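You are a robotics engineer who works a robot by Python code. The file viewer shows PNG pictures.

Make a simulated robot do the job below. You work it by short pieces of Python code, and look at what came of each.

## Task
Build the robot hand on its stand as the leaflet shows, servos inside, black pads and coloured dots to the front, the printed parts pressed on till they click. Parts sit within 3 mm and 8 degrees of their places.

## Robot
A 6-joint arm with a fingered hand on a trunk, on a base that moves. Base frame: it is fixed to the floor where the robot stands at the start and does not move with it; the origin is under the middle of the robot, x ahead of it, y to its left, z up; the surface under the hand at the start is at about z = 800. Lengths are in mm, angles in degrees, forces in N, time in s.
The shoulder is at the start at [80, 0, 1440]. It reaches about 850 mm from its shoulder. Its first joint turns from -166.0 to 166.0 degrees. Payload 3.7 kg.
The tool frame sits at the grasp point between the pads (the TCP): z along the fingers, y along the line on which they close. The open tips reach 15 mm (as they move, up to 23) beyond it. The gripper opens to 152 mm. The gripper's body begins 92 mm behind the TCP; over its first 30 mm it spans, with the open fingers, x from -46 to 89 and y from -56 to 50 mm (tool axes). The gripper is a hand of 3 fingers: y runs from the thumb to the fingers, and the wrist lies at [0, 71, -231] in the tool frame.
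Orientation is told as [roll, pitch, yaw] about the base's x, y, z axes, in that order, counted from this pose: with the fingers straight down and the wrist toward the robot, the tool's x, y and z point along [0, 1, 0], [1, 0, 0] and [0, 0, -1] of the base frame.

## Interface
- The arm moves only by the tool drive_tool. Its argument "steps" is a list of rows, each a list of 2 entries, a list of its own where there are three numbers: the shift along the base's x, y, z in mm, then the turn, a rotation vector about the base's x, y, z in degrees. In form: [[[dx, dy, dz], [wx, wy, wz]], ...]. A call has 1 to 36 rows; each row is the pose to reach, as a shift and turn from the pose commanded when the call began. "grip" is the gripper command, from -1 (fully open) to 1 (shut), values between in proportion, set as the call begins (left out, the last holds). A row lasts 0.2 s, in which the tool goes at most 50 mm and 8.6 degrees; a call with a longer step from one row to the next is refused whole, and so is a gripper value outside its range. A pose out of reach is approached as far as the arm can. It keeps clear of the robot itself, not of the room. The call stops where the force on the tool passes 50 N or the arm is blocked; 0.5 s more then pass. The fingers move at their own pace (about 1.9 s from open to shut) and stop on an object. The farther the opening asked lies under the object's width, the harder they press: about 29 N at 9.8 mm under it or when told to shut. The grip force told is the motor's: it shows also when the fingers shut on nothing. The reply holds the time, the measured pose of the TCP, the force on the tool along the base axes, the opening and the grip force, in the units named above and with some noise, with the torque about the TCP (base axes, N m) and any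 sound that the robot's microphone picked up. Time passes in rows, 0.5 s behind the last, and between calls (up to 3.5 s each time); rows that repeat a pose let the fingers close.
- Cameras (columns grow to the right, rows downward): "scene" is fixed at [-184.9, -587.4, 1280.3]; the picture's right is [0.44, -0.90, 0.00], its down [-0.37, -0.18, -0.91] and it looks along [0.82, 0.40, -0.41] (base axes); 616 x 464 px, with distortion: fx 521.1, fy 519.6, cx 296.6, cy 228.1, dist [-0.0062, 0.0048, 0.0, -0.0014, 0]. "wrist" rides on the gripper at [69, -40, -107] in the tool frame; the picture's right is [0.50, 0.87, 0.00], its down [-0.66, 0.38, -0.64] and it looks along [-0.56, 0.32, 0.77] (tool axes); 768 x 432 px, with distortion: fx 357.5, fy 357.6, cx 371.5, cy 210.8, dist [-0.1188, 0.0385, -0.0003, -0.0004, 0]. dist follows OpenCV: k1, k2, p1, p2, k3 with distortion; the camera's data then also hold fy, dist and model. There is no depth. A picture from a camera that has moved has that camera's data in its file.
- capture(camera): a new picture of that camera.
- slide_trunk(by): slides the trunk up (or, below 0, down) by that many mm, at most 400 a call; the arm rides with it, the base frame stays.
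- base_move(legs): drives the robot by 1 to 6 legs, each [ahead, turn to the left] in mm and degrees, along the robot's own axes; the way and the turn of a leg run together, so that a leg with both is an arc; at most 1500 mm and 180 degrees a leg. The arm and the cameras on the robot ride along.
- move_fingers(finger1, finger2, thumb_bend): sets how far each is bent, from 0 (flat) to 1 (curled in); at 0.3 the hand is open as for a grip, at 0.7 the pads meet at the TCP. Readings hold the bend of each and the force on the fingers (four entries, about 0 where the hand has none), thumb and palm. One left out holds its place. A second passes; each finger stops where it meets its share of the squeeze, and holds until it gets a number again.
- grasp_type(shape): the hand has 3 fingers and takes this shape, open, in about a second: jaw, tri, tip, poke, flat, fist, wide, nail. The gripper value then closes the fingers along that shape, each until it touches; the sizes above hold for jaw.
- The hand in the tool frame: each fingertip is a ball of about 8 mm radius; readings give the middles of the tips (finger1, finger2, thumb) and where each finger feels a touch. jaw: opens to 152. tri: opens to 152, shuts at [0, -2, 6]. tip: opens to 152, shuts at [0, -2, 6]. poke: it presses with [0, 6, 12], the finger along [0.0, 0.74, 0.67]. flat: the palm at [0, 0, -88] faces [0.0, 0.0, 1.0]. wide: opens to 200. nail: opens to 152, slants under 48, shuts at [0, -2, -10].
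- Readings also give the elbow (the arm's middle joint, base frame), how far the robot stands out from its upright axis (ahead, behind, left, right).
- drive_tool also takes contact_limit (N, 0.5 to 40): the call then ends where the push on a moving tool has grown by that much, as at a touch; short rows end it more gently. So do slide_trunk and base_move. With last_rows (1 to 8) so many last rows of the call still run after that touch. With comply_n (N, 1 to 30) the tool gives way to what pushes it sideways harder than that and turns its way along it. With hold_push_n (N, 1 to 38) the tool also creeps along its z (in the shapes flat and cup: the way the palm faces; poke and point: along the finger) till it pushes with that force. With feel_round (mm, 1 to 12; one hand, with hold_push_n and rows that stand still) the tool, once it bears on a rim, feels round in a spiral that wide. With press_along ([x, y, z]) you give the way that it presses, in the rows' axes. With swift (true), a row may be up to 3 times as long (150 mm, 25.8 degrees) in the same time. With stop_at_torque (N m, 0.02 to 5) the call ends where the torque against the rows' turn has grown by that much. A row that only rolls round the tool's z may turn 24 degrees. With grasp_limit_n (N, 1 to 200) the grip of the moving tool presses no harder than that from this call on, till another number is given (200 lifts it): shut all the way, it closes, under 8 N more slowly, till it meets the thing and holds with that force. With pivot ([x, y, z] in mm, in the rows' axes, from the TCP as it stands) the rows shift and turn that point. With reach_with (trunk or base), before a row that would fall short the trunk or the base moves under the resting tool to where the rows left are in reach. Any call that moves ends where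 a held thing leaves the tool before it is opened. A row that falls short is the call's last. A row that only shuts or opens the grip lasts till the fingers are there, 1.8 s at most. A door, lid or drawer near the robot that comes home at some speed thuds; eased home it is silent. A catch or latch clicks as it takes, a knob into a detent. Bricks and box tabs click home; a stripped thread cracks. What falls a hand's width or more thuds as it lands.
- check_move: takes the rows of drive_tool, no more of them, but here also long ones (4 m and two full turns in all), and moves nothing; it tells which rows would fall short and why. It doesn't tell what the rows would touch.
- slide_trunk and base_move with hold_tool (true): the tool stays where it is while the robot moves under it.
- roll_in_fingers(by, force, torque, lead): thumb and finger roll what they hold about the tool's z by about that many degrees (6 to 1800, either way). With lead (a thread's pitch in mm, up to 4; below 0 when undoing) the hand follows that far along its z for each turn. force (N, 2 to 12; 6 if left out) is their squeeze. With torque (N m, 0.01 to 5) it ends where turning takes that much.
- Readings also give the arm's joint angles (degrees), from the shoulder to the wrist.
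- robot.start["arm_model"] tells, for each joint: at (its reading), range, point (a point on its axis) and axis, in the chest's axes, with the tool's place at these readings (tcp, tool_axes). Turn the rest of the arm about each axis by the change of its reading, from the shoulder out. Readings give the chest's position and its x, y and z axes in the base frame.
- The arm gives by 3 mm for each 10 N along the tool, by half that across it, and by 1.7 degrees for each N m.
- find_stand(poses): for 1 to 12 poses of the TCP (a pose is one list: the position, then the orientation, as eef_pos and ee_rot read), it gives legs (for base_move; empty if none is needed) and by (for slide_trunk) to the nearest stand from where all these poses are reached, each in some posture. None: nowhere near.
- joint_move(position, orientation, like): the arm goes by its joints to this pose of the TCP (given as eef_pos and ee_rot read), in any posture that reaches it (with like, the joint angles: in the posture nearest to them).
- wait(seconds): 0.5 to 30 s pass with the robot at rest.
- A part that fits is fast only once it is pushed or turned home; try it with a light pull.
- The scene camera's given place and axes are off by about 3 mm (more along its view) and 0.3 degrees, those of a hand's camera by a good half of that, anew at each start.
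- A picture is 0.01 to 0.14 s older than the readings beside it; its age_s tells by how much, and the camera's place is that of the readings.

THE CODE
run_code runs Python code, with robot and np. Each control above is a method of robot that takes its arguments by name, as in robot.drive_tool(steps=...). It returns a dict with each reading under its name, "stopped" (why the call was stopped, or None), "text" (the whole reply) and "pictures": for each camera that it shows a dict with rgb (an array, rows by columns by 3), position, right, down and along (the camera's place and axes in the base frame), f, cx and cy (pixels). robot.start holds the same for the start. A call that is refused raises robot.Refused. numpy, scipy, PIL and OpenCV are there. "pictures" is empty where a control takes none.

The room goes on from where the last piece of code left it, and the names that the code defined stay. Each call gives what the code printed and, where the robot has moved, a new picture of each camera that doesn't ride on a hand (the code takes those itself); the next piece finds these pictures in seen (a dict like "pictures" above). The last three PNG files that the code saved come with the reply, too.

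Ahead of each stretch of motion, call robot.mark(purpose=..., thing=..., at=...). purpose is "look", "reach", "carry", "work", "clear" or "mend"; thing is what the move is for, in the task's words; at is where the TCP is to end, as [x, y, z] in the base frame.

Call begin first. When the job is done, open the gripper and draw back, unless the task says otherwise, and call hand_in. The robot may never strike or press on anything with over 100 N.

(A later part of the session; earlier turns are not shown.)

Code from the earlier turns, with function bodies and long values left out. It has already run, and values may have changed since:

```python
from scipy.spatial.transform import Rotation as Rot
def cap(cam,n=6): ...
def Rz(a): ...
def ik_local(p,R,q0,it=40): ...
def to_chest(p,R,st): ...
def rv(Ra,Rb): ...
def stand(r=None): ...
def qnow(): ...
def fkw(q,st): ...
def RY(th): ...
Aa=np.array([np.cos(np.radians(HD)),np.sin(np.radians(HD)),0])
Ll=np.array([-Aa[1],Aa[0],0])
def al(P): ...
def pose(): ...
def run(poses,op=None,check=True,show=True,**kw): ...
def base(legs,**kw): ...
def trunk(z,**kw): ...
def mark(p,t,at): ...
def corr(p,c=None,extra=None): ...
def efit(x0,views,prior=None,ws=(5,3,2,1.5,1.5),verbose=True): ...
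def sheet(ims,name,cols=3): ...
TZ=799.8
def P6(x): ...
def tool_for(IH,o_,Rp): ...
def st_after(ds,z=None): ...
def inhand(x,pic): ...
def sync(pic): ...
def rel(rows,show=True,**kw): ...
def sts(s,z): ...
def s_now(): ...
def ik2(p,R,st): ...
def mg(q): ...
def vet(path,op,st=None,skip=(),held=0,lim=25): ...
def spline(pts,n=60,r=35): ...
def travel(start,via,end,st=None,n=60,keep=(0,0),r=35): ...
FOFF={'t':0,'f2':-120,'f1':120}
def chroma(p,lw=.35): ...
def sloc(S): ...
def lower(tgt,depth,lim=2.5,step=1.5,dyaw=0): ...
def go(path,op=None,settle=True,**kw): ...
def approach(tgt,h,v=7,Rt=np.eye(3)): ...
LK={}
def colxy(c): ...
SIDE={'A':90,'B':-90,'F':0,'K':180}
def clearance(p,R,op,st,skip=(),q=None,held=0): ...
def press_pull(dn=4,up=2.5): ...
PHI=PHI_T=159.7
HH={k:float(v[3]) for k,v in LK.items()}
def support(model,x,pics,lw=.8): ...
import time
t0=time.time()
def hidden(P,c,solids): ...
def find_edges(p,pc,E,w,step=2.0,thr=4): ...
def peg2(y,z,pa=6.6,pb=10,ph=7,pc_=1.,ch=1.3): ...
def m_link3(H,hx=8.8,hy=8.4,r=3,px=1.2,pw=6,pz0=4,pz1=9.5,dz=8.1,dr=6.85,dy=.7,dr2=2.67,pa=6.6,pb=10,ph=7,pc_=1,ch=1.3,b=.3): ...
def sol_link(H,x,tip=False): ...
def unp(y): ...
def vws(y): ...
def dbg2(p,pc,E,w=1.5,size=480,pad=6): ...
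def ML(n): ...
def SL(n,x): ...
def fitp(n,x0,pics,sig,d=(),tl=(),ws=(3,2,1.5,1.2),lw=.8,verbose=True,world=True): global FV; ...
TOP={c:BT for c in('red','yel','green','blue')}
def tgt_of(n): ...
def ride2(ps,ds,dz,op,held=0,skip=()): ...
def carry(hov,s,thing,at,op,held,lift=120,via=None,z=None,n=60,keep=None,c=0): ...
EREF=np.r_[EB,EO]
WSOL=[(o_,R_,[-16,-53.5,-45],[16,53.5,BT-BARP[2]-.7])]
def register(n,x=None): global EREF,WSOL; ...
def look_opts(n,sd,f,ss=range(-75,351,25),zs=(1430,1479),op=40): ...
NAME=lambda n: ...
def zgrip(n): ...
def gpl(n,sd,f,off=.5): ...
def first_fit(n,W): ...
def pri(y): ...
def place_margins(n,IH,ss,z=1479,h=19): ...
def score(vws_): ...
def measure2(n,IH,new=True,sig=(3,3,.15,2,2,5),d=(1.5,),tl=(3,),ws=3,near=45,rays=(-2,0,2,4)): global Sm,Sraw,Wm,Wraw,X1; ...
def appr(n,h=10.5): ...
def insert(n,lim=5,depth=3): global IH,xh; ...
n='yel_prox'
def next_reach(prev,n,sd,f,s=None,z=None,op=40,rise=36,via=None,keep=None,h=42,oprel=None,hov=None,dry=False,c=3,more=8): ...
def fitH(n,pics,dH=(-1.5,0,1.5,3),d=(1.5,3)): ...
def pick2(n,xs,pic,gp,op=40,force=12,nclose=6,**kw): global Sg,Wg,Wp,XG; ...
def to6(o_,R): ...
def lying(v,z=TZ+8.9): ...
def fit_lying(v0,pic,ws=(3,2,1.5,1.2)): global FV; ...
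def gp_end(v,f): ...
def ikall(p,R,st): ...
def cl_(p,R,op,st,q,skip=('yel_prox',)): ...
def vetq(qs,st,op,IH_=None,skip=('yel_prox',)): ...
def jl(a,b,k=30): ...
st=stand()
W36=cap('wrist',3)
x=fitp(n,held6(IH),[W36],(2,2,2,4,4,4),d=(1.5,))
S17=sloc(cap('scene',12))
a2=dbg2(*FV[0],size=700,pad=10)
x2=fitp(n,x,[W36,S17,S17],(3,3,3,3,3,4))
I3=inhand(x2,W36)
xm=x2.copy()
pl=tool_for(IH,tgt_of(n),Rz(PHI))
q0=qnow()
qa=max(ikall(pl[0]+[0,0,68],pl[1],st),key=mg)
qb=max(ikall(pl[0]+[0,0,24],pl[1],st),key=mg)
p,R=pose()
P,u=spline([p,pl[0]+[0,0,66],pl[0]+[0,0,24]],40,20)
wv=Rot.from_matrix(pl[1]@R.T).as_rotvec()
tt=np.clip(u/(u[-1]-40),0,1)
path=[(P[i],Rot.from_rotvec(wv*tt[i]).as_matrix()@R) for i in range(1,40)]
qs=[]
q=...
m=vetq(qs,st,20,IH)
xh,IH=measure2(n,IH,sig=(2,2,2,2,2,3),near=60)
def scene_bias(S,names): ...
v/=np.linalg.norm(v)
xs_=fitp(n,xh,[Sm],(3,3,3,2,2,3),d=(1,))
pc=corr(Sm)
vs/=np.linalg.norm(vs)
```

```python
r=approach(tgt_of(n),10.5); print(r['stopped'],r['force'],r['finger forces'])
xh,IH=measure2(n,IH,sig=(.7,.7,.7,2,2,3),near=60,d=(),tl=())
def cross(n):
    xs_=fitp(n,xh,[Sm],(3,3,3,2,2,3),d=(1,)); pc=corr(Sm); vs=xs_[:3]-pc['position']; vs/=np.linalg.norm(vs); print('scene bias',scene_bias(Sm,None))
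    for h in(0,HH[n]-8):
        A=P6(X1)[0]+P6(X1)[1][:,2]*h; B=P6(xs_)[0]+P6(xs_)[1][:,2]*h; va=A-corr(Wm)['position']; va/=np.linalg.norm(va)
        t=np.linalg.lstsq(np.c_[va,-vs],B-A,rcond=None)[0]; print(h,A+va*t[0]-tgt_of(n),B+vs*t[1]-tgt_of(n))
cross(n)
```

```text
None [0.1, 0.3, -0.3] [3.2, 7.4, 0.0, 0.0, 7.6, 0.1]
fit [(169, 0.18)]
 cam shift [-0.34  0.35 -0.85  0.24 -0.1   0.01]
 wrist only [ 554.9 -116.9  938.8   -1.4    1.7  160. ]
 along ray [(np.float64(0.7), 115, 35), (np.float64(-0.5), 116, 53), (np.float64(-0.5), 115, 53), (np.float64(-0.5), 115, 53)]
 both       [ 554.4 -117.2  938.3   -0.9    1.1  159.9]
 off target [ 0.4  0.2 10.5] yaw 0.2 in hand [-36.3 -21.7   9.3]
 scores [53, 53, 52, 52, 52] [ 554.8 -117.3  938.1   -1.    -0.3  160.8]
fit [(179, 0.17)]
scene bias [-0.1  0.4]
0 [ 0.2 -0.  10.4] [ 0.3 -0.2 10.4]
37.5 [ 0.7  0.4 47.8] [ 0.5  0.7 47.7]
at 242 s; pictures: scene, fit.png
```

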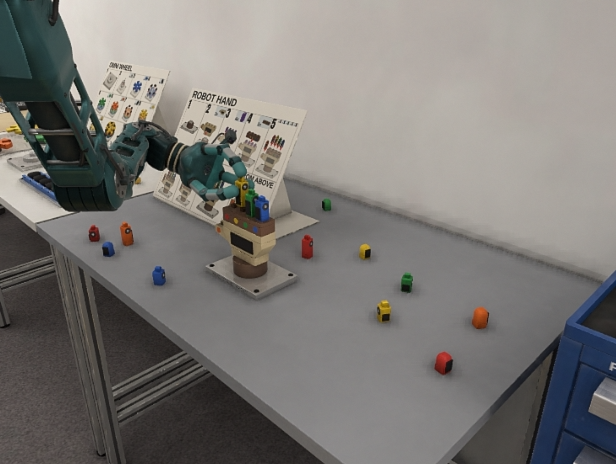

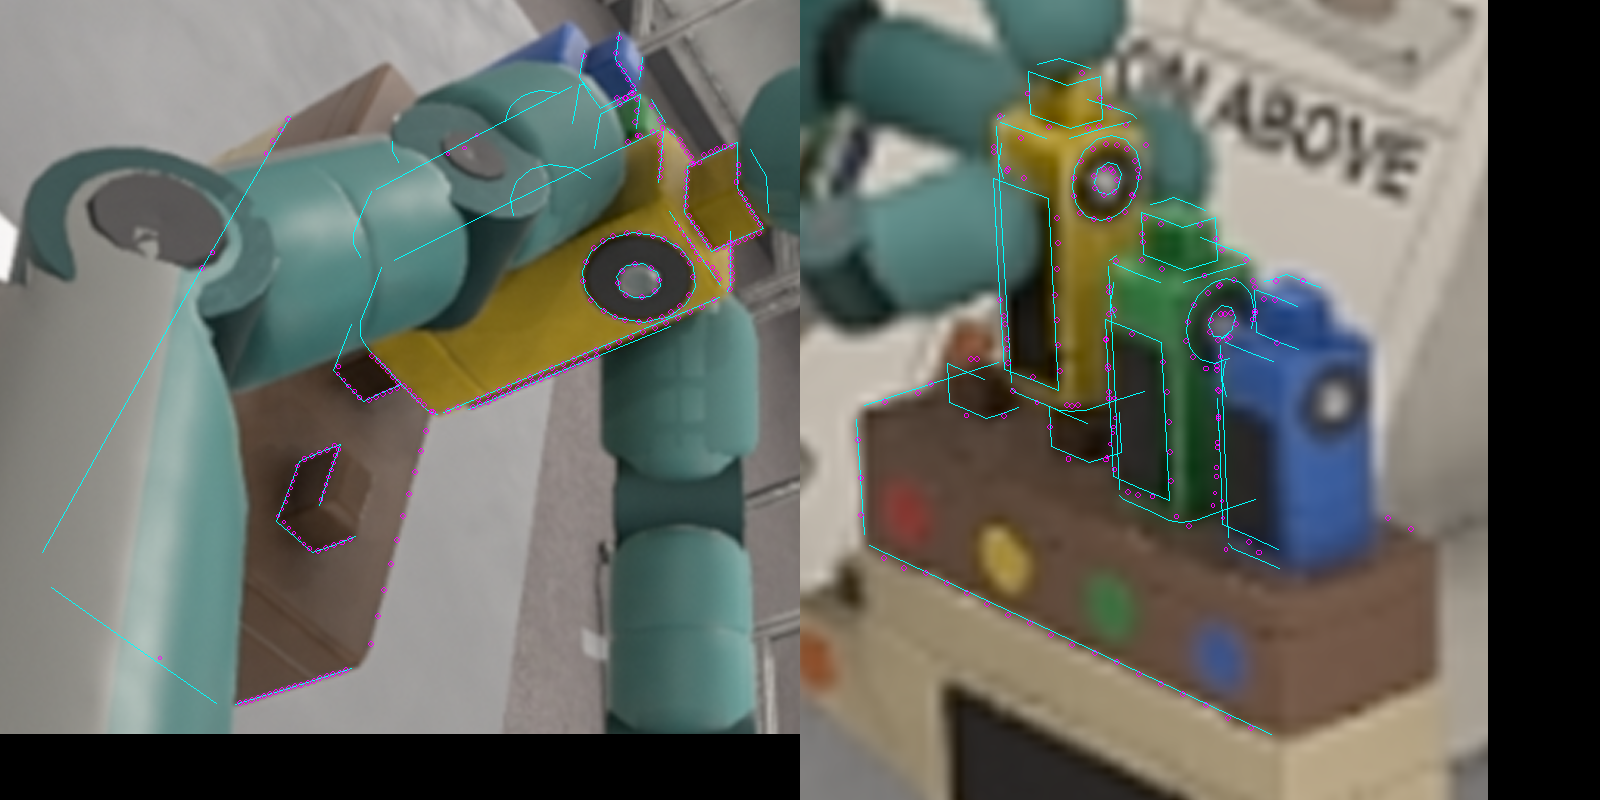

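```python
t=tgt_of(n); mark('work',NAME(n),pose()[0]+t-xh[:3])
got,r=lower(t,3.5,lim=5); f=0
if 'snap' in r['text']: f,r=press_pull(3.5,2.2)
xh,IH=measure2(n,IH,sig=(1,1,1,2,2,3),near=60,d=(1.,),tl=())
```

```text
t 245.3 pos [555.3, -111.7, 971.4] rot [88.6, -30.5, 161.4] F [1.1, -0.1, 2.3] T [0.01, -0.03, -0.04] w 18.7 gf 7.3 ff [3.4, 7.8, 0.1, 0.0, 8.1, 0.0] stop stopped in row 11: the force on the tool changed by as much as was asked; the commanded pose now lies on the row's line, as far along as the tool got
   >> ['touch: [[9.5, 5.7, 5.9], [-13.7, 5.1, 5.8], [-3.4, -11.4, 5.6]]', "joints allow a turn about the tool's z of: [10.0, -40.0]", 'heard: snap', "stopped in row 11: the force on the tool changed by as much as was asked; the commanded pose now lies on the row's line, as far along as the tool got"]
below rim by -1.4
t 247.2 pos [555.4, -112.4, 970.8] rot [88.5, -30.6, 161.5] F [-1.0, -1.7, -2.8] T [0.02, 0.01, -0.02] w 19.0 gf 7.1 ff [2.6, 7.3, 0.1, 0.0, 6.0, 0.0] stop None
   >> ['mean force: [-1.28, -1.75, -1.58]', 'touch: [[9.3, 4.9, 5.3], [-13.8, 5.6, 5.4], [-3.1, -12.5, 6.2]]', "joints allow a turn about the tool's z of: [10.0, -40.0]"]
pull force -1.58 rose -0.6
fit [(220, 0.29)]
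 cam shift [-0.44  0.3  -1.29  0.06 -0.19  0.25]
 wrist only [ 553.  -118.5  927.6   -1.9    2.4  160.2]
 along ray [(np.float64(0.8), 109, 28), (np.float64(-0.5), 114, 37), (np.float64(-0.5), 113, 37), (np.float64(-0.6), 112, 37)]
 both       [ 552.3 -119.   927.    -1.4    1.8  160.2]
 off target [-1.7 -1.5 -0.9] yaw 0.5 in hand [-36.9 -21.3  10. ]
at 247 s; pictures: scene, fit.png
```

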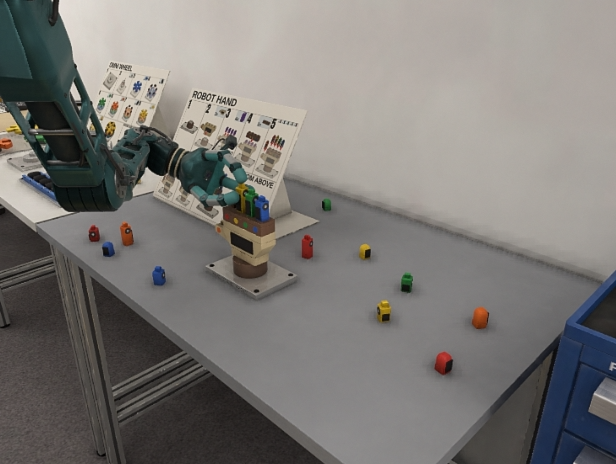

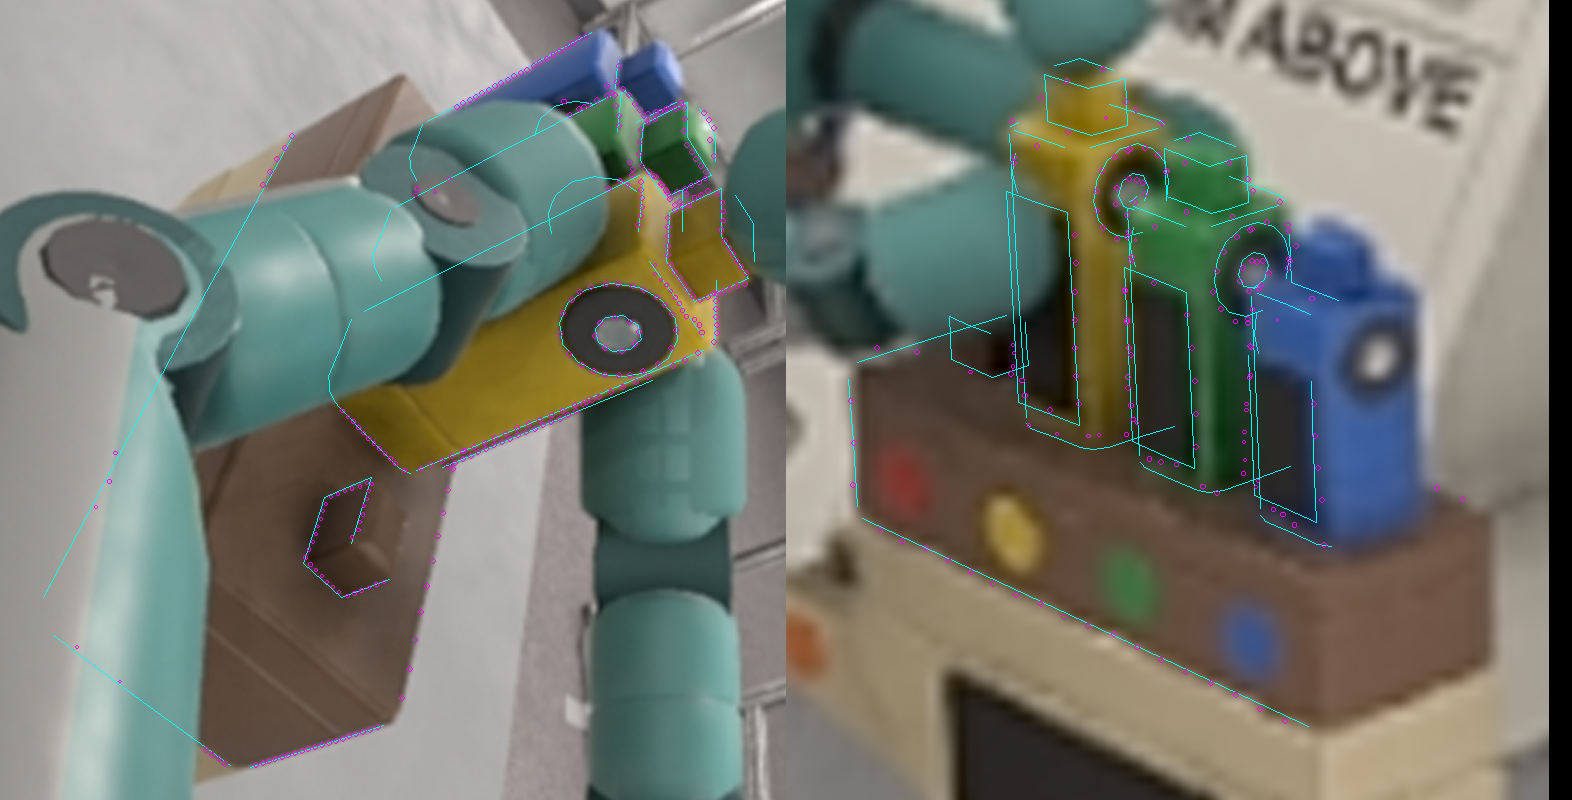

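```python
r=rel([[0,0,2]]*4); print(r['mean force'])
xh,IH=measure2(n,IH,sig=(1,1,1,2,2,3),near=60,d=(1.,),tl=())
```

```text
t 248.5 pos [556.8, -111.2, 975.8] rot [88.7, -30.6, 161.6] F [-0.2, -0.5, -0.5] T [-0.01, -0.02, 0.01] w 17.8 gf 7.1 ff [3.2, 7.8, 0.0, 0.0, 8.0, 0.1] stop None
   >> ['mean force: [-0.32, -0.28, -0.08]', 'touch: [[9.1, 4.9, 5.5], [-14.5, 4.9, 7.0], [-2.5, -12.4, 5.9]]', "joints allow a turn about the tool's z of: [10.0, -40.0]", 'heard: pop']
[-0.32, -0.28, -0.08]
fit [(206, 0.26)]
 cam shift [-0.89  0.94 -0.47  0.08 -0.19  0.  ]
 wrist only [ 553.6 -118.2  930.8   -3.6    3.   160.5]
 along ray [(np.float64(0.6), 115, 36), (np.float64(-0.5), 117, 48), (np.float64(-0.5), 117, 47), (np.float64(-0.5), 117, 47)]
 both       [ 553.1 -118.5  930.4   -3.2    2.5  160.2]
 off target [-0.9 -1.1  2.5] yaw 0.5 in hand [-36.6 -21.3  11.1]
at 248 s; pictures: scene, fit.png
```

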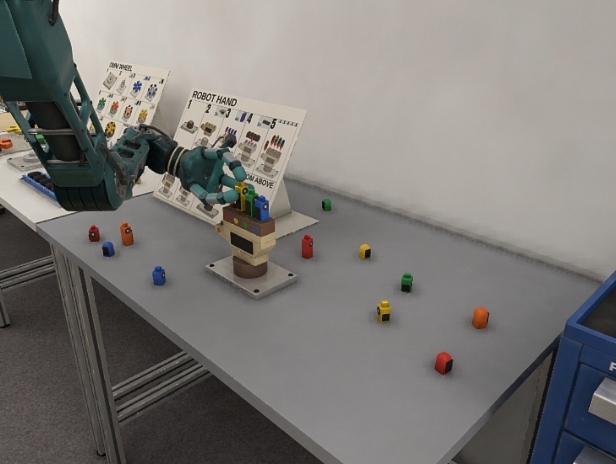

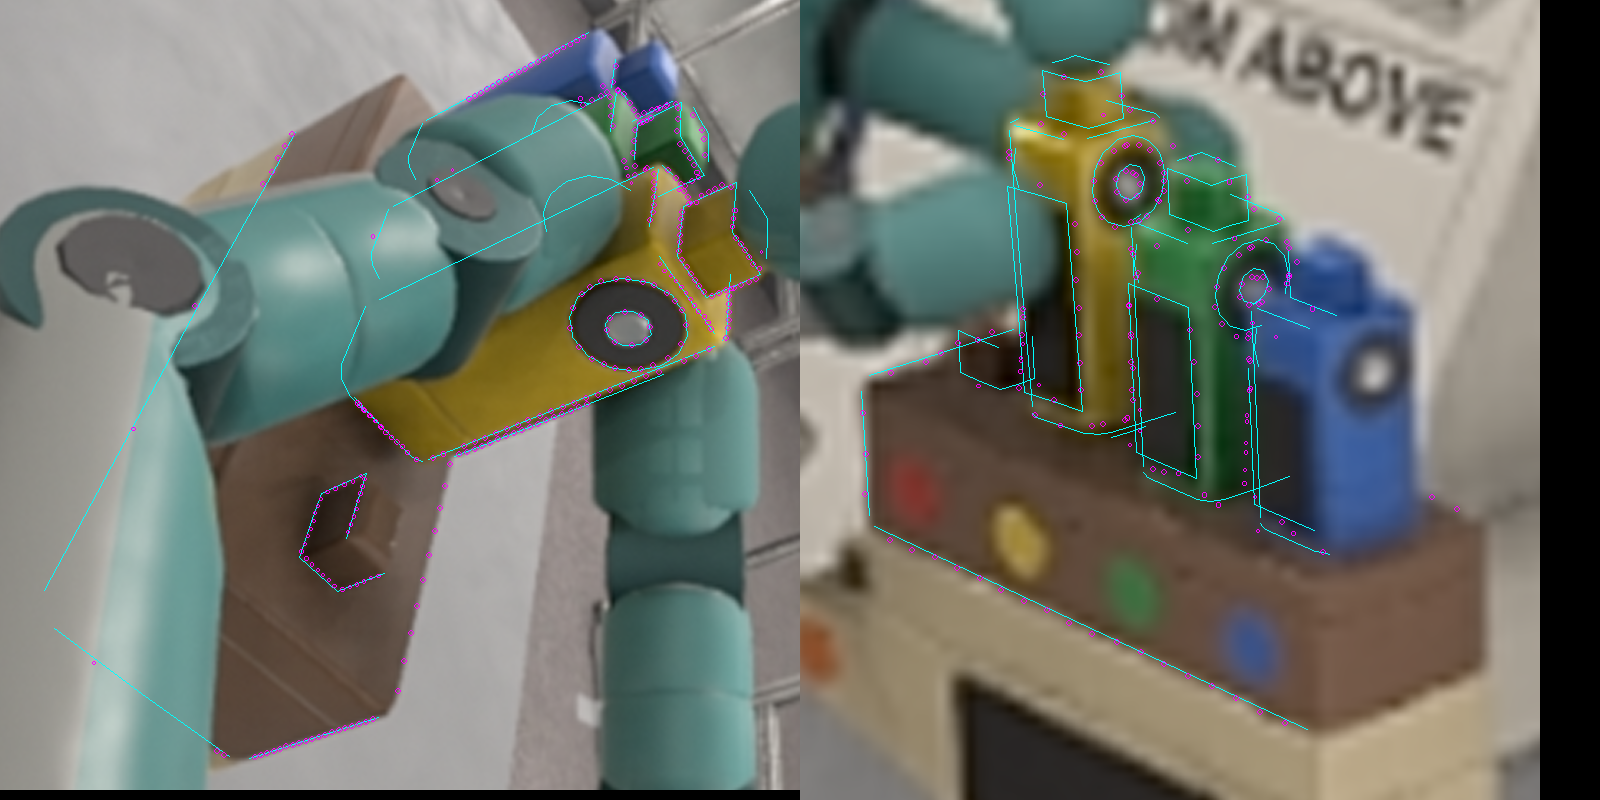

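```python
mark('mend',NAME(n),pose()[0]+[0,0,8.5])
r=rel([[0,0,3],[0,0,6],[0,0,8.5],[0,0,8.5]])
xh,IH=measure2(n,IH,sig=(1,1,1,2,2,3),near=60,d=(1.,),tl=()); cross(n)
```

```text
t 249.8 pos [556.3, -111.8, 982.5] rot [88.7, -30.6, 161.6] F [1.5, -0.8, -0.5] T [0.04, 0.02, -0.04] w 18.1 gf 7.6 ff [2.8, 7.9, 0.0, 0.0, 8.0, 0.0] stop None
   >> ['touch: [[8.9, 4.7, 4.9], [-14.2, 4.8, 6.5], [-2.3, -11.6, 6.4]]', "joints allow a turn about the tool's z of: [20.0, -30.0]"]
fit [(181, 0.22)]
 cam shift [-0.32  0.35 -1.38  0.18 -0.07 -0.08]
 wrist only [ 553.7 -117.6  938.7   -2.5    2.6  160.2]
 along ray [(np.float64(0.8), 115, 34), (np.float64(-0.6), 115, 56), (np.float64(-0.6), 114, 55), (np.float64(-0.6), 114, 55)]
 both       [ 553.1 -118.1  938.    -1.9    1.8  160.1]
 off target [-0.9 -0.6 10.2] yaw 0.4 in hand [-37.  -21.4  10.6]
 scores [58, 58, 58, 58, 58] [ 553.6 -118.2  938.    -2.    -0.   161.2]
fit [(185, 0.2)]
scene bias [-0.1  0.3]
0 [-0.9 -0.7 10.3] [-0.7 -0.9 10.3]
37.5 [ 0.1  0.4 47.6] [-0.2  0.7 47.5]
at 250 s; pictures: scene, fit.png
```

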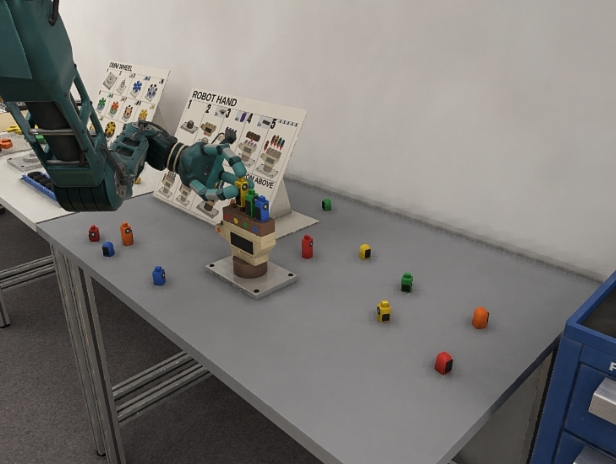

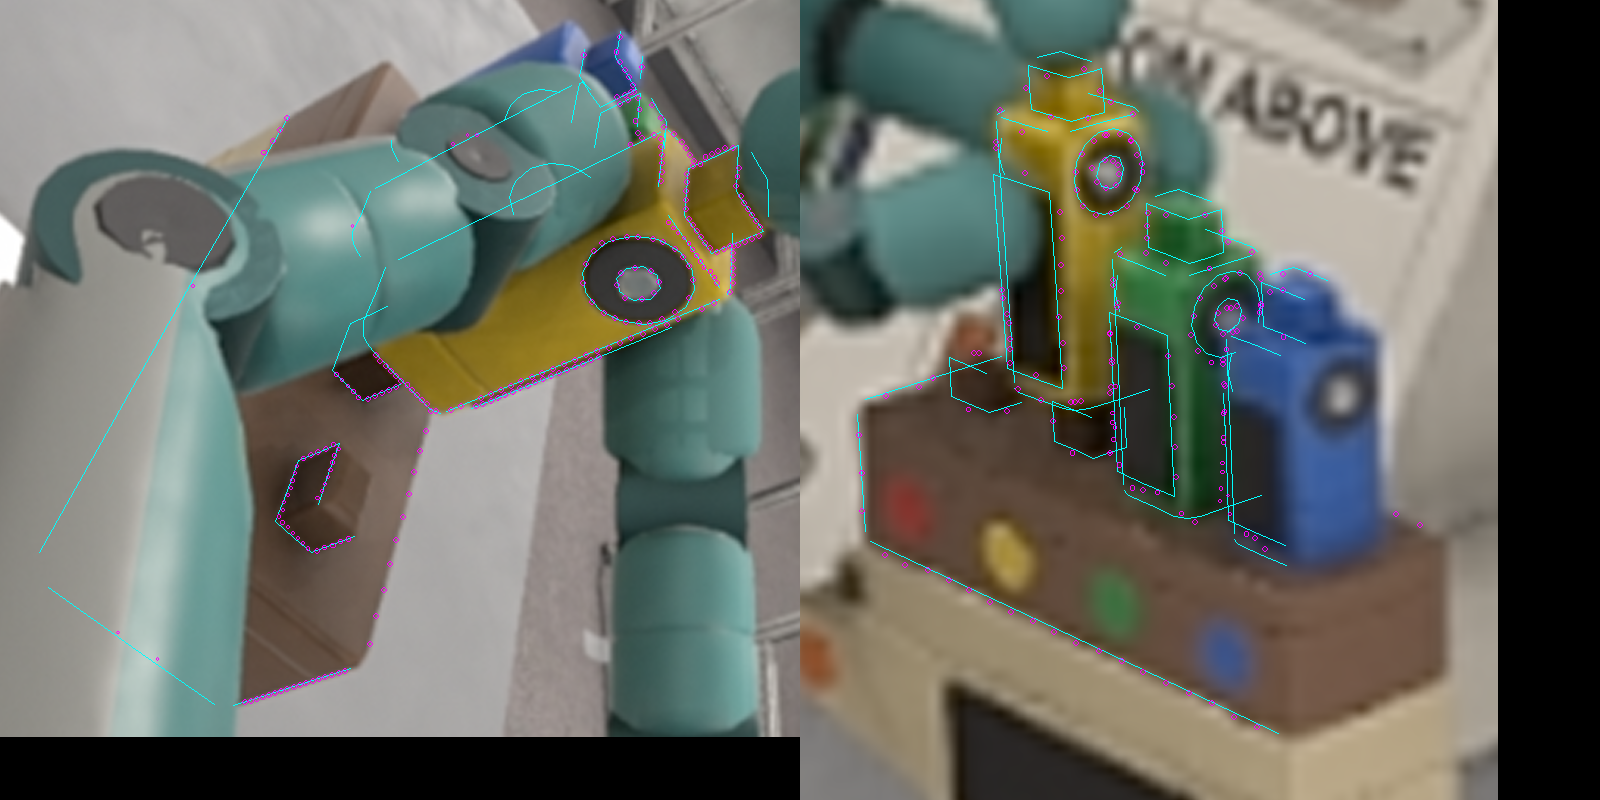

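```python
mark('work',NAME(n),pose()[0]-[0,0,10.3])
tt_=np.r_[xh[0]-.4,xh[1]-.5,tgt_of(n)[2]]
got,r=lower(tt_,3.5,lim=5); print('snap' in r['text'])
if 'snap' in r['text']:
    r=rel([[0,0,-1.5],[0,0,-3],[0,0,-3],[0,0,-3]]); print('press',r['mean force'])
```

```text
t 252.5 pos [555.1, -113.1, 970.7] rot [88.8, -30.5, 161.4] F [-0.8, -1.1, 4.0] T [-0.05, 0.01, -0.01] w 18.1 gf 7.4 ff [3.2, 9.2, 0.0, 0.0, 9.2, 0.0] stop None
   >> ['touch: [[10.0, 5.2, 6.0], [-13.7, 4.7, 7.0], [-3.2, -12.0, 6.5]]', "joints allow a turn about the tool's z of: [10.0, -40.0]", 'heard: snap']
below rim by 1.6
True
t 253.8 pos [557.0, -113.3, 969.8] rot [89.0, -30.3, 161.4] F [0.0, 0.1, 9.7] T [-0.08, 0.0, -0.01] w 17.9 gf 6.9 ff [3.7, 10.2, 0.1, 0.0, 10.7, 0.0] stop None
   >> ['mean force: [0.71, -0.49, 10.31]', 'touch: [[9.8, 6.2, 5.8], [-14.6, 5.3, 5.4], [-3.0, -11.8, 6.5]]', "joints allow a turn about the tool's z of: [10.0, -40.0]"]
press [0.71, -0.49, 10.31]
at 254 s; pictures: scene
```

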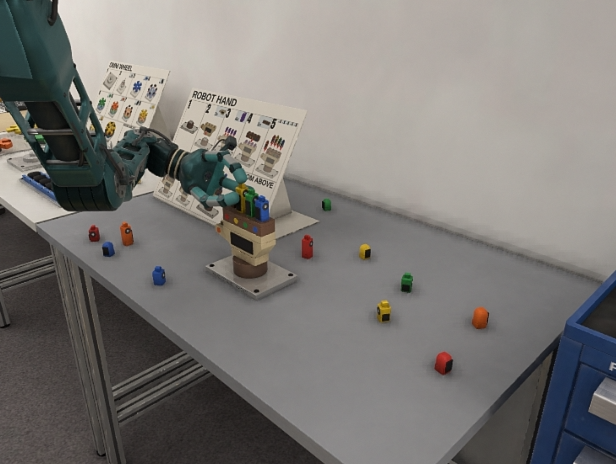

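```python
r=rel([[0,0,2.5],[0,0,5],[0,0,6.7],[0,0,6.7],[0,0,6.7],[0,0,6.7]]); print(r['mean force'])
xh,IH=measure2(n,IH,sig=(1,1,1,2,2,3),near=60,d=(1.,),tl=())
```

```text
t 255.5 pos [554.7, -112.4, 971.3] rot [88.5, -30.4, 161.6] F [0.2, -1.8, -5.9] T [0.04, -0.01, 0.01] w 18.1 gf 7.1 ff [2.2, 7.3, 0.1, 0.0, 7.8, 0.1] stop None
   >> ['mean force: [0.02, -1.38, -4.71]', 'touch: [[9.3, 5.3, 5.1], [-13.5, 4.9, 7.2], [-3.2, -12.6, 6.1]]', "joints allow a turn about the tool's z of: [10.0, -40.0]"]
[0.02, -1.38, -4.71]
fit [(214, 0.27)]
 cam shift [-0.71  0.42 -0.07  0.09 -0.14  0.14]
 wrist only [ 553.4 -118.3  927.7   -1.8    2.3  159.7]
 along ray [(np.float64(1.0), 105, 28), (np.float64(-0.6), 111, 39), (np.float64(-0.7), 110, 39), (np.float64(-0.7), 110, 39)]
 both       [ 552.5 -118.8  927.    -1.2    1.6  159.5]
 off target [-1.5 -1.4 -0.9] yaw -0.2 in hand [-37.4 -21.9  10.3]
at 255 s; pictures: scene, fit.png
```

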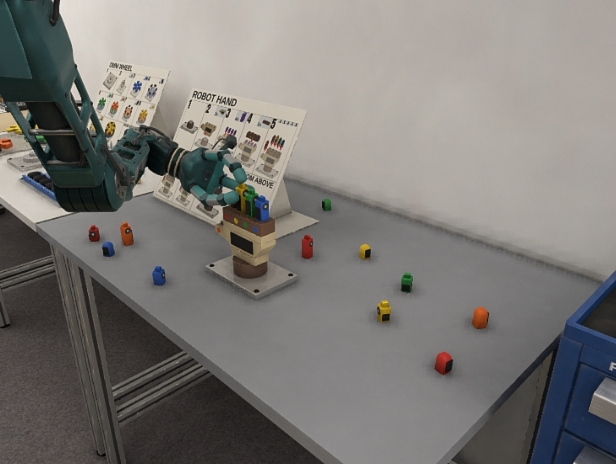

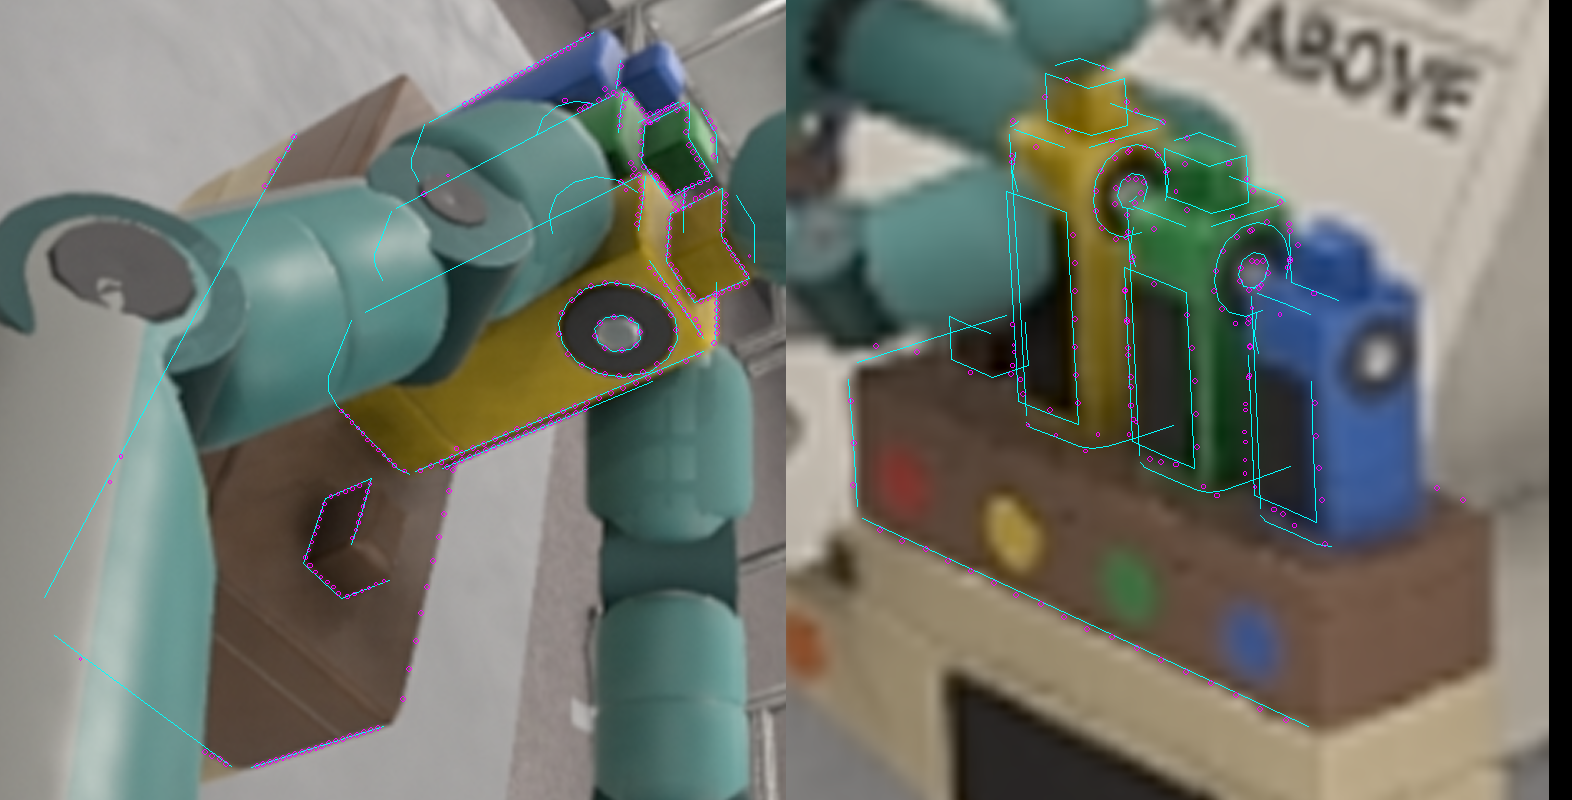

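```python
HH[n]=44.7; register(n)
def zgrip(n): return 18 if 'tip' in n else HH[n]-(7.5 if 'prox' in n else 6)
def look_opts(n,sd,f,ss=range(-75,351,25),zs=(1430,1479),op=40,h=36):
    tk=LK[n][2]+SIDE[sd]+FOFF[f]; tp=PHI+SIDE[sd]+FOFF[f]; c_=n.split('_')[0]; zgr=zgrip(n)
    zb=TOP.get(c_,883)
    print(n,sd,f,round(tk),round(tp)); print('          ',' '.join('%4d   '%s for s in ss))
    for z in zs:
        o=[];o2=[]
        for s in ss:
            st=sts(s,z); m=99;c=99;w=''
            for dz in(0,h):
                p=np.r_[LK[n][:2],800+zgr+dz]; q=ik2(p,RY(tk),st); m=min(m,mg(q))
                if q is not None:
                    cl=clearance(p,RY(tk),op,st,(n,),q); cl.pop('table'); k=min(cl,key=cl.get)
                    if cl[k]<c: c=cl[k];w=k
            o.append('%3d/%2d%s'%(m,c,w[:1]) if m>0 else '   .   ')
            m=min(mg(ik2(np.r_[colxy(c_),zb+zgr+dz],RY(tp),st)) for dz in(0,30)); o2.append('%3d    '%m if m>0 else '   .   ')
        print(z,'pick ',' '.join(o)); print(z,'place',' '.join(o2))
for nn,f in(('red_prox','t'),('red_prox','f2'),('red_prox','f1'),('or_prox','t'),('or_prox','f2'),('or_prox','f1')): look_opts(nn,'B',f,range(-100,326,35),zs=(1430,1479))
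```

```text
red_prox B t -87 70
           -100     -65     -30       5      40      75     110     145     180     215     250     285     320   
1430 pick     .       .       .       .       .      8/43b  29/43b  27/43b  23/43b  20/43b  18/43b  14/43b   9/43b
1430 place  20      15      11       8       6       4       3       2       2       3       2        .       .   
1479 pick     .       .       .       .       .       .       .     23/43b  32/43b  26/43b  20/43b  15/43b  10/43b
1479 place    .     22      18      15      13      11      11      10      11       5       0        .       .   
red_prox B f2 -207 -50
           -100     -65     -30       5      40      75     110     145     180     215     250     285     320   
1430 pick     .       .       .       .       .       .       .       .       .       .       .       .       .   
1430 place  36      31      26      23      19      16      14      11       8       5       1        .       .   
1479 pick     .       .       .       .       .       .       .       .       .       .       .       .       .   
1479 place  33      39      35      31      28      23      18      14       9       5       1        .       .   
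red_prox B f1 33 190
           -100     -65     -30       5      40      75     110     145     180     215     250     285     320   
1430 pick     .       .       .       .       .     26/43b  37/43b  31/43b  25/43b  19/43b  13/43b   7/43b   1/43b
1430 place    .       .       .       .       .       .       .       .       .       .       .       .       .   
1479 pick     .       .       .       .       .       .     21/43b  32/43b  26/43b  19/43b  13/43b   8/43b   2/43b
1479 place    .       .       .       .       .       .       .       .       .       .       .       .       .   
or_prox B t -102 70
           -100     -65     -30       5      40      75     110     145     180     215     250     285     320   
1430 pick     .       .       .       .       .       .       .       .       .       .       .       .       .   
1430 place    .     25      21      18      16      14      14      14      13       7       2        .       .   
1479 pick     .       .       .       .       .       .       .       .       .       .       .       .       .   
1479 place    .      6      29      26      23      22      22      17      12       6       1        .       .   
or_prox B f2 -222 -50
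           -100     -65     -30       5      40      75     110     145     180     215     250     285     320   
1430 pick     .       .       .       .       .     14/18b  13/18b  14/18b  15/18b  16/18b  19/18b  22/18b  25/18b
1430 place  28      38      33      29      26      22      19      16      13      10       5       1        .   
1479 pick     .       .       .       .       .       .       .     15/18b  24/18b  25/18b  27/18b  30/18b  28/18b
1479 place   7      29      42      36      31      26      21      16      12       9       5       3       1    
or_prox B f1 18 190
           -100     -65     -30       5      40      75     110     145     180     215     250     285     320   
1430 pick     .       .      1/18b   5/18b   9/18b  14/18b  19/18b  24/18b  24/18b  23/18b  22/18b  23/18b  23/18b
1430 place    .       .       .       .       .       .       .       .       .       .       .       .       .   
1479 pick     .       .      3/18b   7/18b  12/18b  18/18b  23/18b  26/18b  25/18b  24/18b  23/18b  23/18b  24/18b
1479 place    .       .       .       .       .       .       .       .       .       .       .       .       .
at 255 s; pictures: none, as the robot has not moved
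```

```python
prev='yel_prox'; n='red_prox'; HH[n]=39.8
g=gpl(n,'B','t')(np.r_[LK[n][:2],TZ,0,0,LK[n][2]]); hovr=(g[0]+[0,0,44],g[1])
p,R=pose(); st=stand(); back=-R[:,2]*[1,1,0]
ret=[(p+back*d+[0,0,z],R) for d,z in((0,-2),(4,-2),(12,-1),(22,2),(30,8))]; qs=[]; q=qnow()
for p_,R_ in ret: q,e=ik_local(*to_chest(p_,R_,st),q,20); qs.append(q)
vetq(qs,st,44,skip=()); qr=qs[-1]; ds=160-s_now()
for a,z in((0,1400),(0,1478),(ds,1478)): vetq([qr],st_after(a,z),44,skip=())
st2=st_after(ds,1478); qh=ik2(*hovr,st2); qv=ik2(hovr[0]+[0,0,70],hovr[1],st2); print(qr,qv,qh)
def qspline(Q,k=70):
    Q=np.array(Q); d=np.r_[0,np.cumsum(np.abs(np.diff(Q,axis=0)).max(1)**.5)]; from scipy.interpolate import PchipInterpolator
    return list(PchipInterpolator(d,Q)(np.linspace(0,d[-1],k)))
qs=qspline([qr,qv,qh]); vetq(qs,st2,40,skip=())
for q in qs[::6]:
    p_,R_=fkw(q,st2); print(np.round(al(p_)),round(float(np.degrees(np.arccos(np.clip(-R_[2,2],-1,1))))),np.round(q))
```

```text
margin 12 {'built': 7}
margin 12 {}
margin 12 {}
margin 12 {}
[ -53.5   28.5   63.2  -69.7 -102.6  159.5] [ -21.3   16.6   84.5  -39.9  -94.8 -101.5] [-21.3  17.6  67.7 -40.1 -82.7 -91.3]
margin 12 {'leaf': -3, 'built': 43, 'red_prox': 20}
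[ 648.  106. 1126.] 89 [ -53.   28.   63.  -70. -103.  159.]
[ 715.   77. 1158.] 102 [ -47.   26.   69.  -64. -102.  107.]
[ 779.   70. 1135.] 95 [ -42.   24.   74.  -59. -102.   61.]
[ 808.   74. 1081.] 75 [ -37.   22.   78.  -54. -102.   20.]
[ 800.   78. 1027.] 54 [ -32.   20.   81.  -50. -101.  -16.]
[770.  76. 987.] 34 [ -29.   19.   83.  -47. -100.  -45.]
[736.  67. 964.] 19 [-26.  18.  84. -44. -99. -69.]
[709.  55. 952.] 8 [-23.  17.  84. -42. -98. -86.]
[694.  45. 947.] 2 [-22.  17.  84. -40. -97. -97.]
[692.  41. 946.] 0 [ -21.   17.   85.  -40.  -95. -101.]
[695.  41. 933.] 0 [ -21.   17.   81.  -40.  -92. -101.]
[693.  40. 896.] 1 [-21.  17.  72. -40. -86. -96.]
at 255 s; pictures: none, as the robot has not moved
```

```python
for q1,q3 in((-26,80),(-22,82),(-18,84)):
    qm=np.array([q1,22,q3,-54,-100,25.]); qv2=qv.copy(); qv2[0]=-19
    qs=qspline([qr,qm,qv2,qh]); print(q1); vetq(qs,st2,40,skip=())
```

```text
-26
margin 12 {'leaf': 18, 'built': 43, 'red_prox': 20}
-22
margin 12 {'leaf': 44, 'built': 43, 'red_prox': 20}
-18
margin 12 {'leaf': 44, 'built': 43, 'red_prox': 20}
at 255 s; pictures: none, as the robot has not moved
```

```python
mark('clear',NAME(prev),ret[-1][0])
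r=run([ret[0]]*3+ret[1:],op=42,check=False); assert not r['stopped']
mark('reach',NAME(n),hovr[0]); trunk(1479); base([[160-s_now(),0]])
st2=stand(); qr=qnow(); qh=ik2(*hovr,st2); qv2=ik2(hovr[0]+[0,0,70],hovr[1],st2); qv2[0]+=2; qm=np.array([-22,22,82,-54,-100,25.])
qs=qspline([qr,qm,qv2,qh],90); m=vetq(qs,st2,40,skip=()); assert m[0]>3 and m[1]>12
e=pose()[0]-fkw(qr,st2)[0]; path=[(p_+e*(1-i/89),R_) for i,(p_,R_) in enumerate(fkw(q,st2) for q in qs)][1:]
go(path,op=40,w=8)
W=cap('wrist',3); S=cap('scene',12); xs=fitH(n,[W,S],dH=(-1.5,0,1.5))
```

```text
t 257.3 pos [564.9, -82.8, 981.1] rot [88.6, -30.4, 161.5] F [0.6, -0.3, 0.1] T [0.03, 0.0, -0.02] w 43.1 gf 0.1 ff [0.0, 0.0, 0.1, 0.1, 0.0, 0.0] stop None
   >> ["joints allow a turn about the tool's z of: [10.0, -30.0]"]
t 259.6 pos [565.0, -82.1, 1127.6] rot [88.6, -30.4, 161.5] F [0.5, -0.9, -0.5] T [-0.04, 0.03, 0.0] w 43.1 gf 0.0 ff [0.1, 0.1, 0.1, 0.0, 0.1, 0.1] stop None
stand [ 113.6  -38.5  -23.7 1478.7]
t 261.4 pos [647.4, -119.4, 1128.4] rot [89.0, -30.5, 161.4] F [-0.9, 0.3, 0.5] T [-0.01, -0.03, 0.01] w 43.6 gf 0.0 ff [0.0, 0.1, 0.0, 0.1, 0.1, 0.0] stop None
stand [ 196.6  -73.9  -23.7 1479.1] [196.7, -75.9, -23.5] [518.0, 268.0, 423.0, 304.0]
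margin 12 {'leaf': 44, 'built': 43, 'red_prox': 20}
t 269.8 pos [664.6, -194.8, 874.2] rot [0.1, 0.2, 94.0] F [0.1, -0.6, -0.2] T [0.01, 0.01, 0.01] w 40.2 gf 0.1 ff [0.0, 0.1, 0.0, 0.0, 0.1, 0.0] stop None
   >> ["joints allow a turn about the tool's z of: [280.0, -60.0]"]
[(38.3, [71.0, 54.0]), (39.8, [106.0, 55.0]), (41.3, [112.0, 54.0])]
fit [(170, 0.28), (69, 0.19)]
H 40.6 [[ 666.8 -193.5   -8.3]
 [ 662.4 -194.8   -8.3]]
at 270 s; pictures: scene, a.png
```

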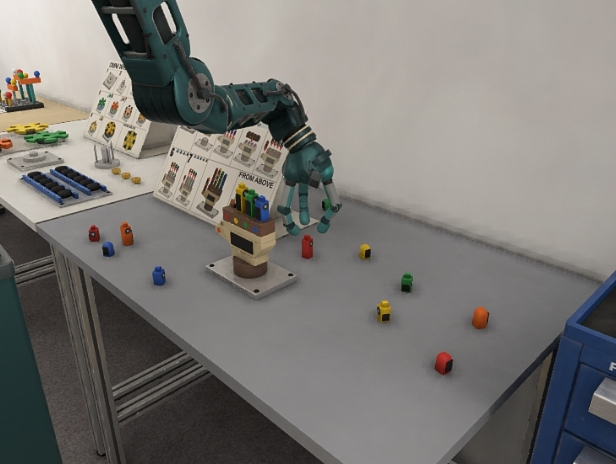

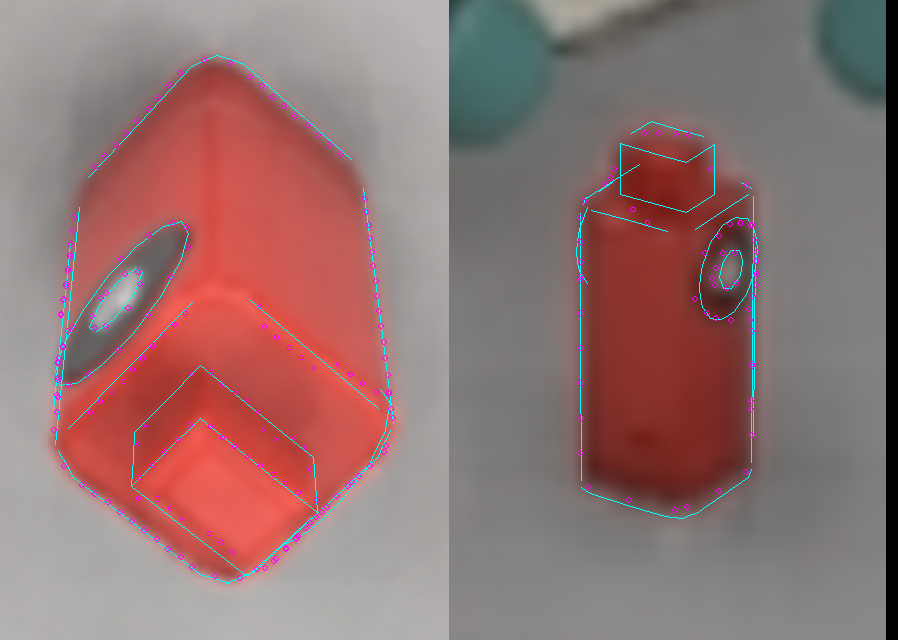

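```python
HH[n]=40.
IH=pick2(n,xs,W,gpl(n,'B','t',.7),op=40,force=7,nclose=8)
hov=place_margins(n,IH,(125,160),h=19)
```

```text
vet: joint margin 25, largest joint step 4, {'table': 17}
 scores [109, 109, 109, 109, 109, 108] [ 667.2 -194.4  799.8   -0.2   -0.    -9.2]
shift [ -0.9  -0.1 -17.1]
t 275.0 pos [665.7, -195.1, 830.2] rot [0.0, 0.1, 80.7] F [0.1, -0.9, -0.1] T [-0.02, -0.03, 0.01] w 17.9 gf 7.1 ff [6.9, 6.8, 0.0, 0.0, 5.5, 0.0] stop None
   >> ['mean force: [-0.01, 0.09, 0.17]', 'touch: [[10.9, 7.2, 5.7], [-8.7, 7.0, 6.6], [-0.7, -8.9, 5.9]]', "joints allow a turn about the tool's z of: [30.0, -80.0]"]
[[15.7, 8.9, 6.4], [-14.2, 8.0, 6.1], [0.4, -14.7, 4.8]] [0.65, 0.66, 0.66]
 scores [86, 86, 50, 48, 48, 47] [ 665.  -195.2  799.8   -1.4   -0.9   -9.7]
held [ 2.4 -1.3 30.9]
now s 160 [560.3 -91.8 977.7] [   1.    -1.1 -109.7]
125 [17, 13, 9] [-11.9   1.6 106.7  38.8 -98.5 107.1]
160 [14, 13, 9] [-13.4  -4.1 113.   38.5 -98.1 108.6]
at 275 s; pictures: scene, pick.png
```

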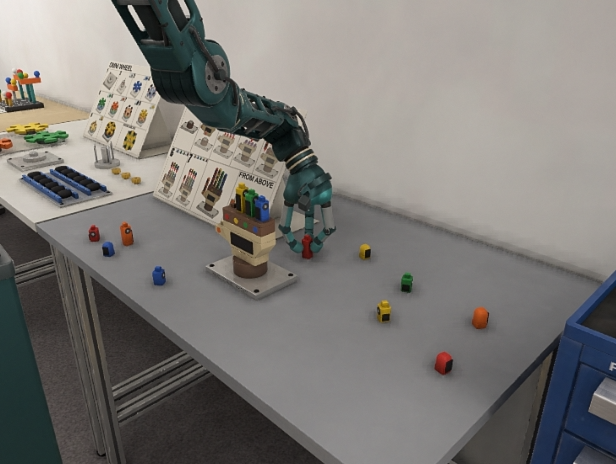

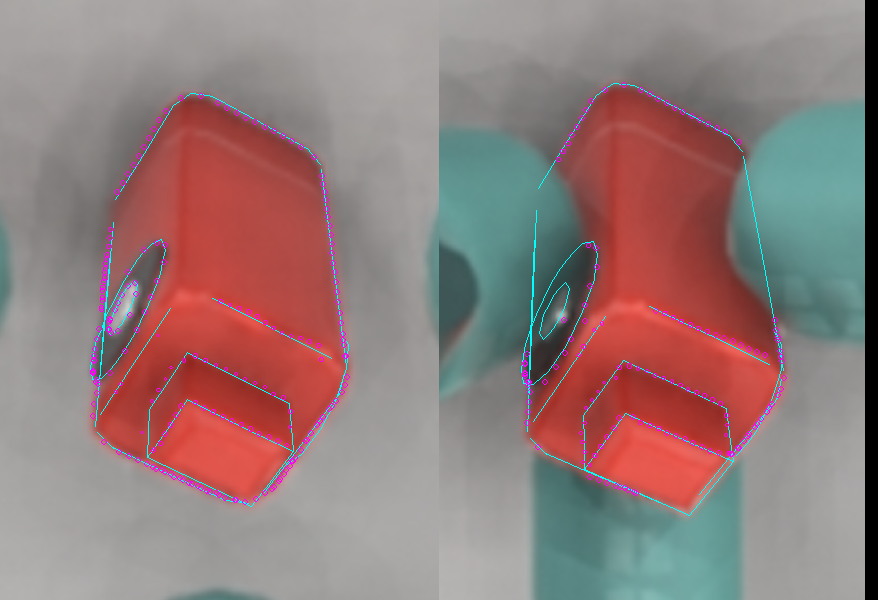

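```python
carry(hov,None,NAME(n),hov[0]-[0,0,19],20,IH[0][2],lift=140,via=lambda p,q:[q+[35,10,28]])
xh,IH=measure2(n,IH)
```

```text
turn -190 lean 44
vet: joint margin 8, largest joint step 8, {'table': 12, 'built': -25}
Traceback (most recent call last):
  File "code153", line 1, in <module>
    carry(hov,None,NAME(n),hov[0]-[0,0,19],20,IH[0][2],lift=140,via=lambda p,q:[q+[35,10,28]])
    ~~~~~^^^^^^^^^^^^^^^^^^^^^^^^^^^^^^^^^^^^^^^^^^^^^^^^^^^^^^^^^^^^^^^^^^^^^^^^^^^^^^^^^^^^^
  File "code106", line 19, in carry
    ok(vet(path[2:],op,held=held),c); go(path,w=8)
    ~~^^^^^^^^^^^^^^^^^^^^^^^^^^^^^^
  File "code39", line 30, in ok
    if not(m[0]>2 and m[1]>c and m[2]<15): raise RuntimeError('path not clear %s'%(m,))
                                           ^^^^^^^^^^^^^^^^^^^^^^^^^^^^^^^^^^^^^^^^^^^^
RuntimeError: path not clear (np.float64(8.482296234058623), np.float64(-24.642636110854532), np.float64(8.05407529487735))
at 275 s; pictures: none, as the robot has not moved
```

```python
import io, contextlib
def slack(path,op,st,held=0,skip=(),want=14):
    P=np.array([p for p,_ in path]); d=np.r_[0,np.cumsum(np.linalg.norm(np.diff(P,axis=0),axis=1))]; m=99; s=99; qs=[]; worst=None
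    for i,(p,R) in enumerate(path):
        q=ik2(p,R,st); m=min(m,mg(q)); qs.append(q)
        if q is None: return -99,-99,99,None
        c=clearance(p,R,op,st,skip,q,held); c['table']+=12; k=min(c,key=c.get); v=c[k]-min(want,-1+.25*max(0,min(d[i],d[-1]-d[i])-8))
        if v<s: s=v; worst=(k,i,round(c[k]))
    return m,s,max(np.abs(a-b).max() for a,b in zip(qs,qs[1:])),worst
def best_path(start,end,cands,op,st=None,held=0,skip=(),n=50,want=14):
    st=st or stand(); out=[]
    for via,keep in cands:
        with contextlib.redirect_stdout(io.StringIO()): path=travel(start,via,end,st=st,keep=keep,n=n,r=45)
        m,s,j,w=slack(path,op,st,held,skip,want); P=np.array([start[0]]+[p for p,_ in path]); Rs=Rot.from_matrix(np.array([start[1]]+[R for _,R in path]))
        T=np.maximum(np.linalg.norm(np.diff(P,axis=0),axis=1)/42,np.degrees((Rs[1:]*Rs[:-1].inv()).magnitude())/8).sum()
        out.append((T+(0 if m>1 and s>0 and j<15 else 1000-s),path,(round(m),round(s),round(j),w,round(T)),via,keep))
    out.sort(key=lambda o:o[0]); print('best',out[0][2],[np.round(v) for v in out[0][3]],out[0][4],'ok:',sum(o[0]<500 for o in out),'of',len(out))
    assert out[0][0]<500; return out[0][1]
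def cands_place(p,q,lifts=(140,190),outs=((45,0),(70,25),(35,-20)),ups=(30,60),keeps=((25,10),(25,45))):
    return [([p+[0,0,L],q+Aa*a+Ll*l+[0,0,u],q+[0,0,min(u,22)]+(Aa*a+Ll*l)*.15],k) for L in lifts for a,l in outs for u in ups for k in keeps]
t0=time.time(); path=best_path(pose(),hov,cands_place(pose()[0],hov[0]),20,held=IH[0][2]); print(time.time()-t0)
```

```text
best (6, -34, 10, ('built', 13, -20), 30) [array([ 666., -195., 1020.]), array([ 635.,  -92., 1038.]), array([ 571.,  -92., 1000.])] (25, 10) ok: 0 of 24
Traceback (most recent call last):
  File "code154", line 21, in <module>
    t0=time.time(); path=best_path(pose(),hov,cands_place(pose()[0],hov[0]),20,held=IH[0][2]); print(time.time()-t0)
                         ~~~~~~~~~^^^^^^^^^^^^^^^^^^^^^^^^^^^^^^^^^^^^^^^^^^^^^^^^^^^^^^^^^^^
  File "code154", line 18, in best_path
    assert out[0][0]<500; return out[0][1]
           ^^^^^^^^^^^^^
AssertionError
at 275 s; pictures: none, as the robot has not moved
```

```python
p,q=pose()[0],hov[0]
C=[([p+[0,0,L]+Aa*o,q+Aa*a+Ll*l+[0,0,u],q+[0,0,22]+(Aa*a+Ll*l)*.15],k) for L,o in((170,0),(200,0),(170,30),(200,30)) for a,l in((60,0),(100,0)) for u in(40,70) for k in((100,10),(140,10),(140,40))]
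path=best_path(pose(),hov,C,20,held=IH[0][2])
```

```text
best (4, 1, 14, ('built', 44, 5), 32) [array([ 694., -205., 1030.]), array([ 617., -112., 1018.]), array([ 569.,  -95., 1000.])] (100, 10) ok: 3 of 48
at 275 s; pictures: none, as the robot has not moved
```

```python
vet(path,20,held=IH[0][2]); mark('carry',NAME(n),hov[0]-[0,0,19]); go(path,w=7.5)
xh,IH=measure2(n,IH)
```

```text
vet: joint margin 4, largest joint step 14, {'table': 5, 'built': 0}
t 284.4 pos [559.2, -91.3, 977.9] rot [1.0, -0.9, -110.0] F [0.0, 0.1, 0.2] T [0.0, -0.03, 0.01] w 17.6 gf 7.4 ff [7.0, 6.7, 0.0, 0.0, 4.2, 0.0] stop None
   >> ['touch: [[11.4, 7.6, 6.4], [-9.0, 7.5, 5.4], [-0.8, -9.3, 6.6]]', "joints allow a turn about the tool's z of: [60.0, -20.0]"]
fit [(339, 0.22)]
 cam shift [-0.84  1.66 -2.3  -0.23 -0.03  0.15]
 wrist only [562.4 -90.5 945.4  -0.   -0.8 160.4]
 along ray [(np.float64(-0.2), 83, 30), (np.float64(-0.5), 83, 30), (np.float64(-0.6), 82, 30), (np.float64(-1.0), 81, 30)]
 both       [562.4 -90.5 945.3   0.1  -0.9 160.5]
 off target [-1.   1.6 17.4] yaw 0.8 in hand [ 3.  -1.6 31. ]
at 284 s; pictures: scene, fit.png
```

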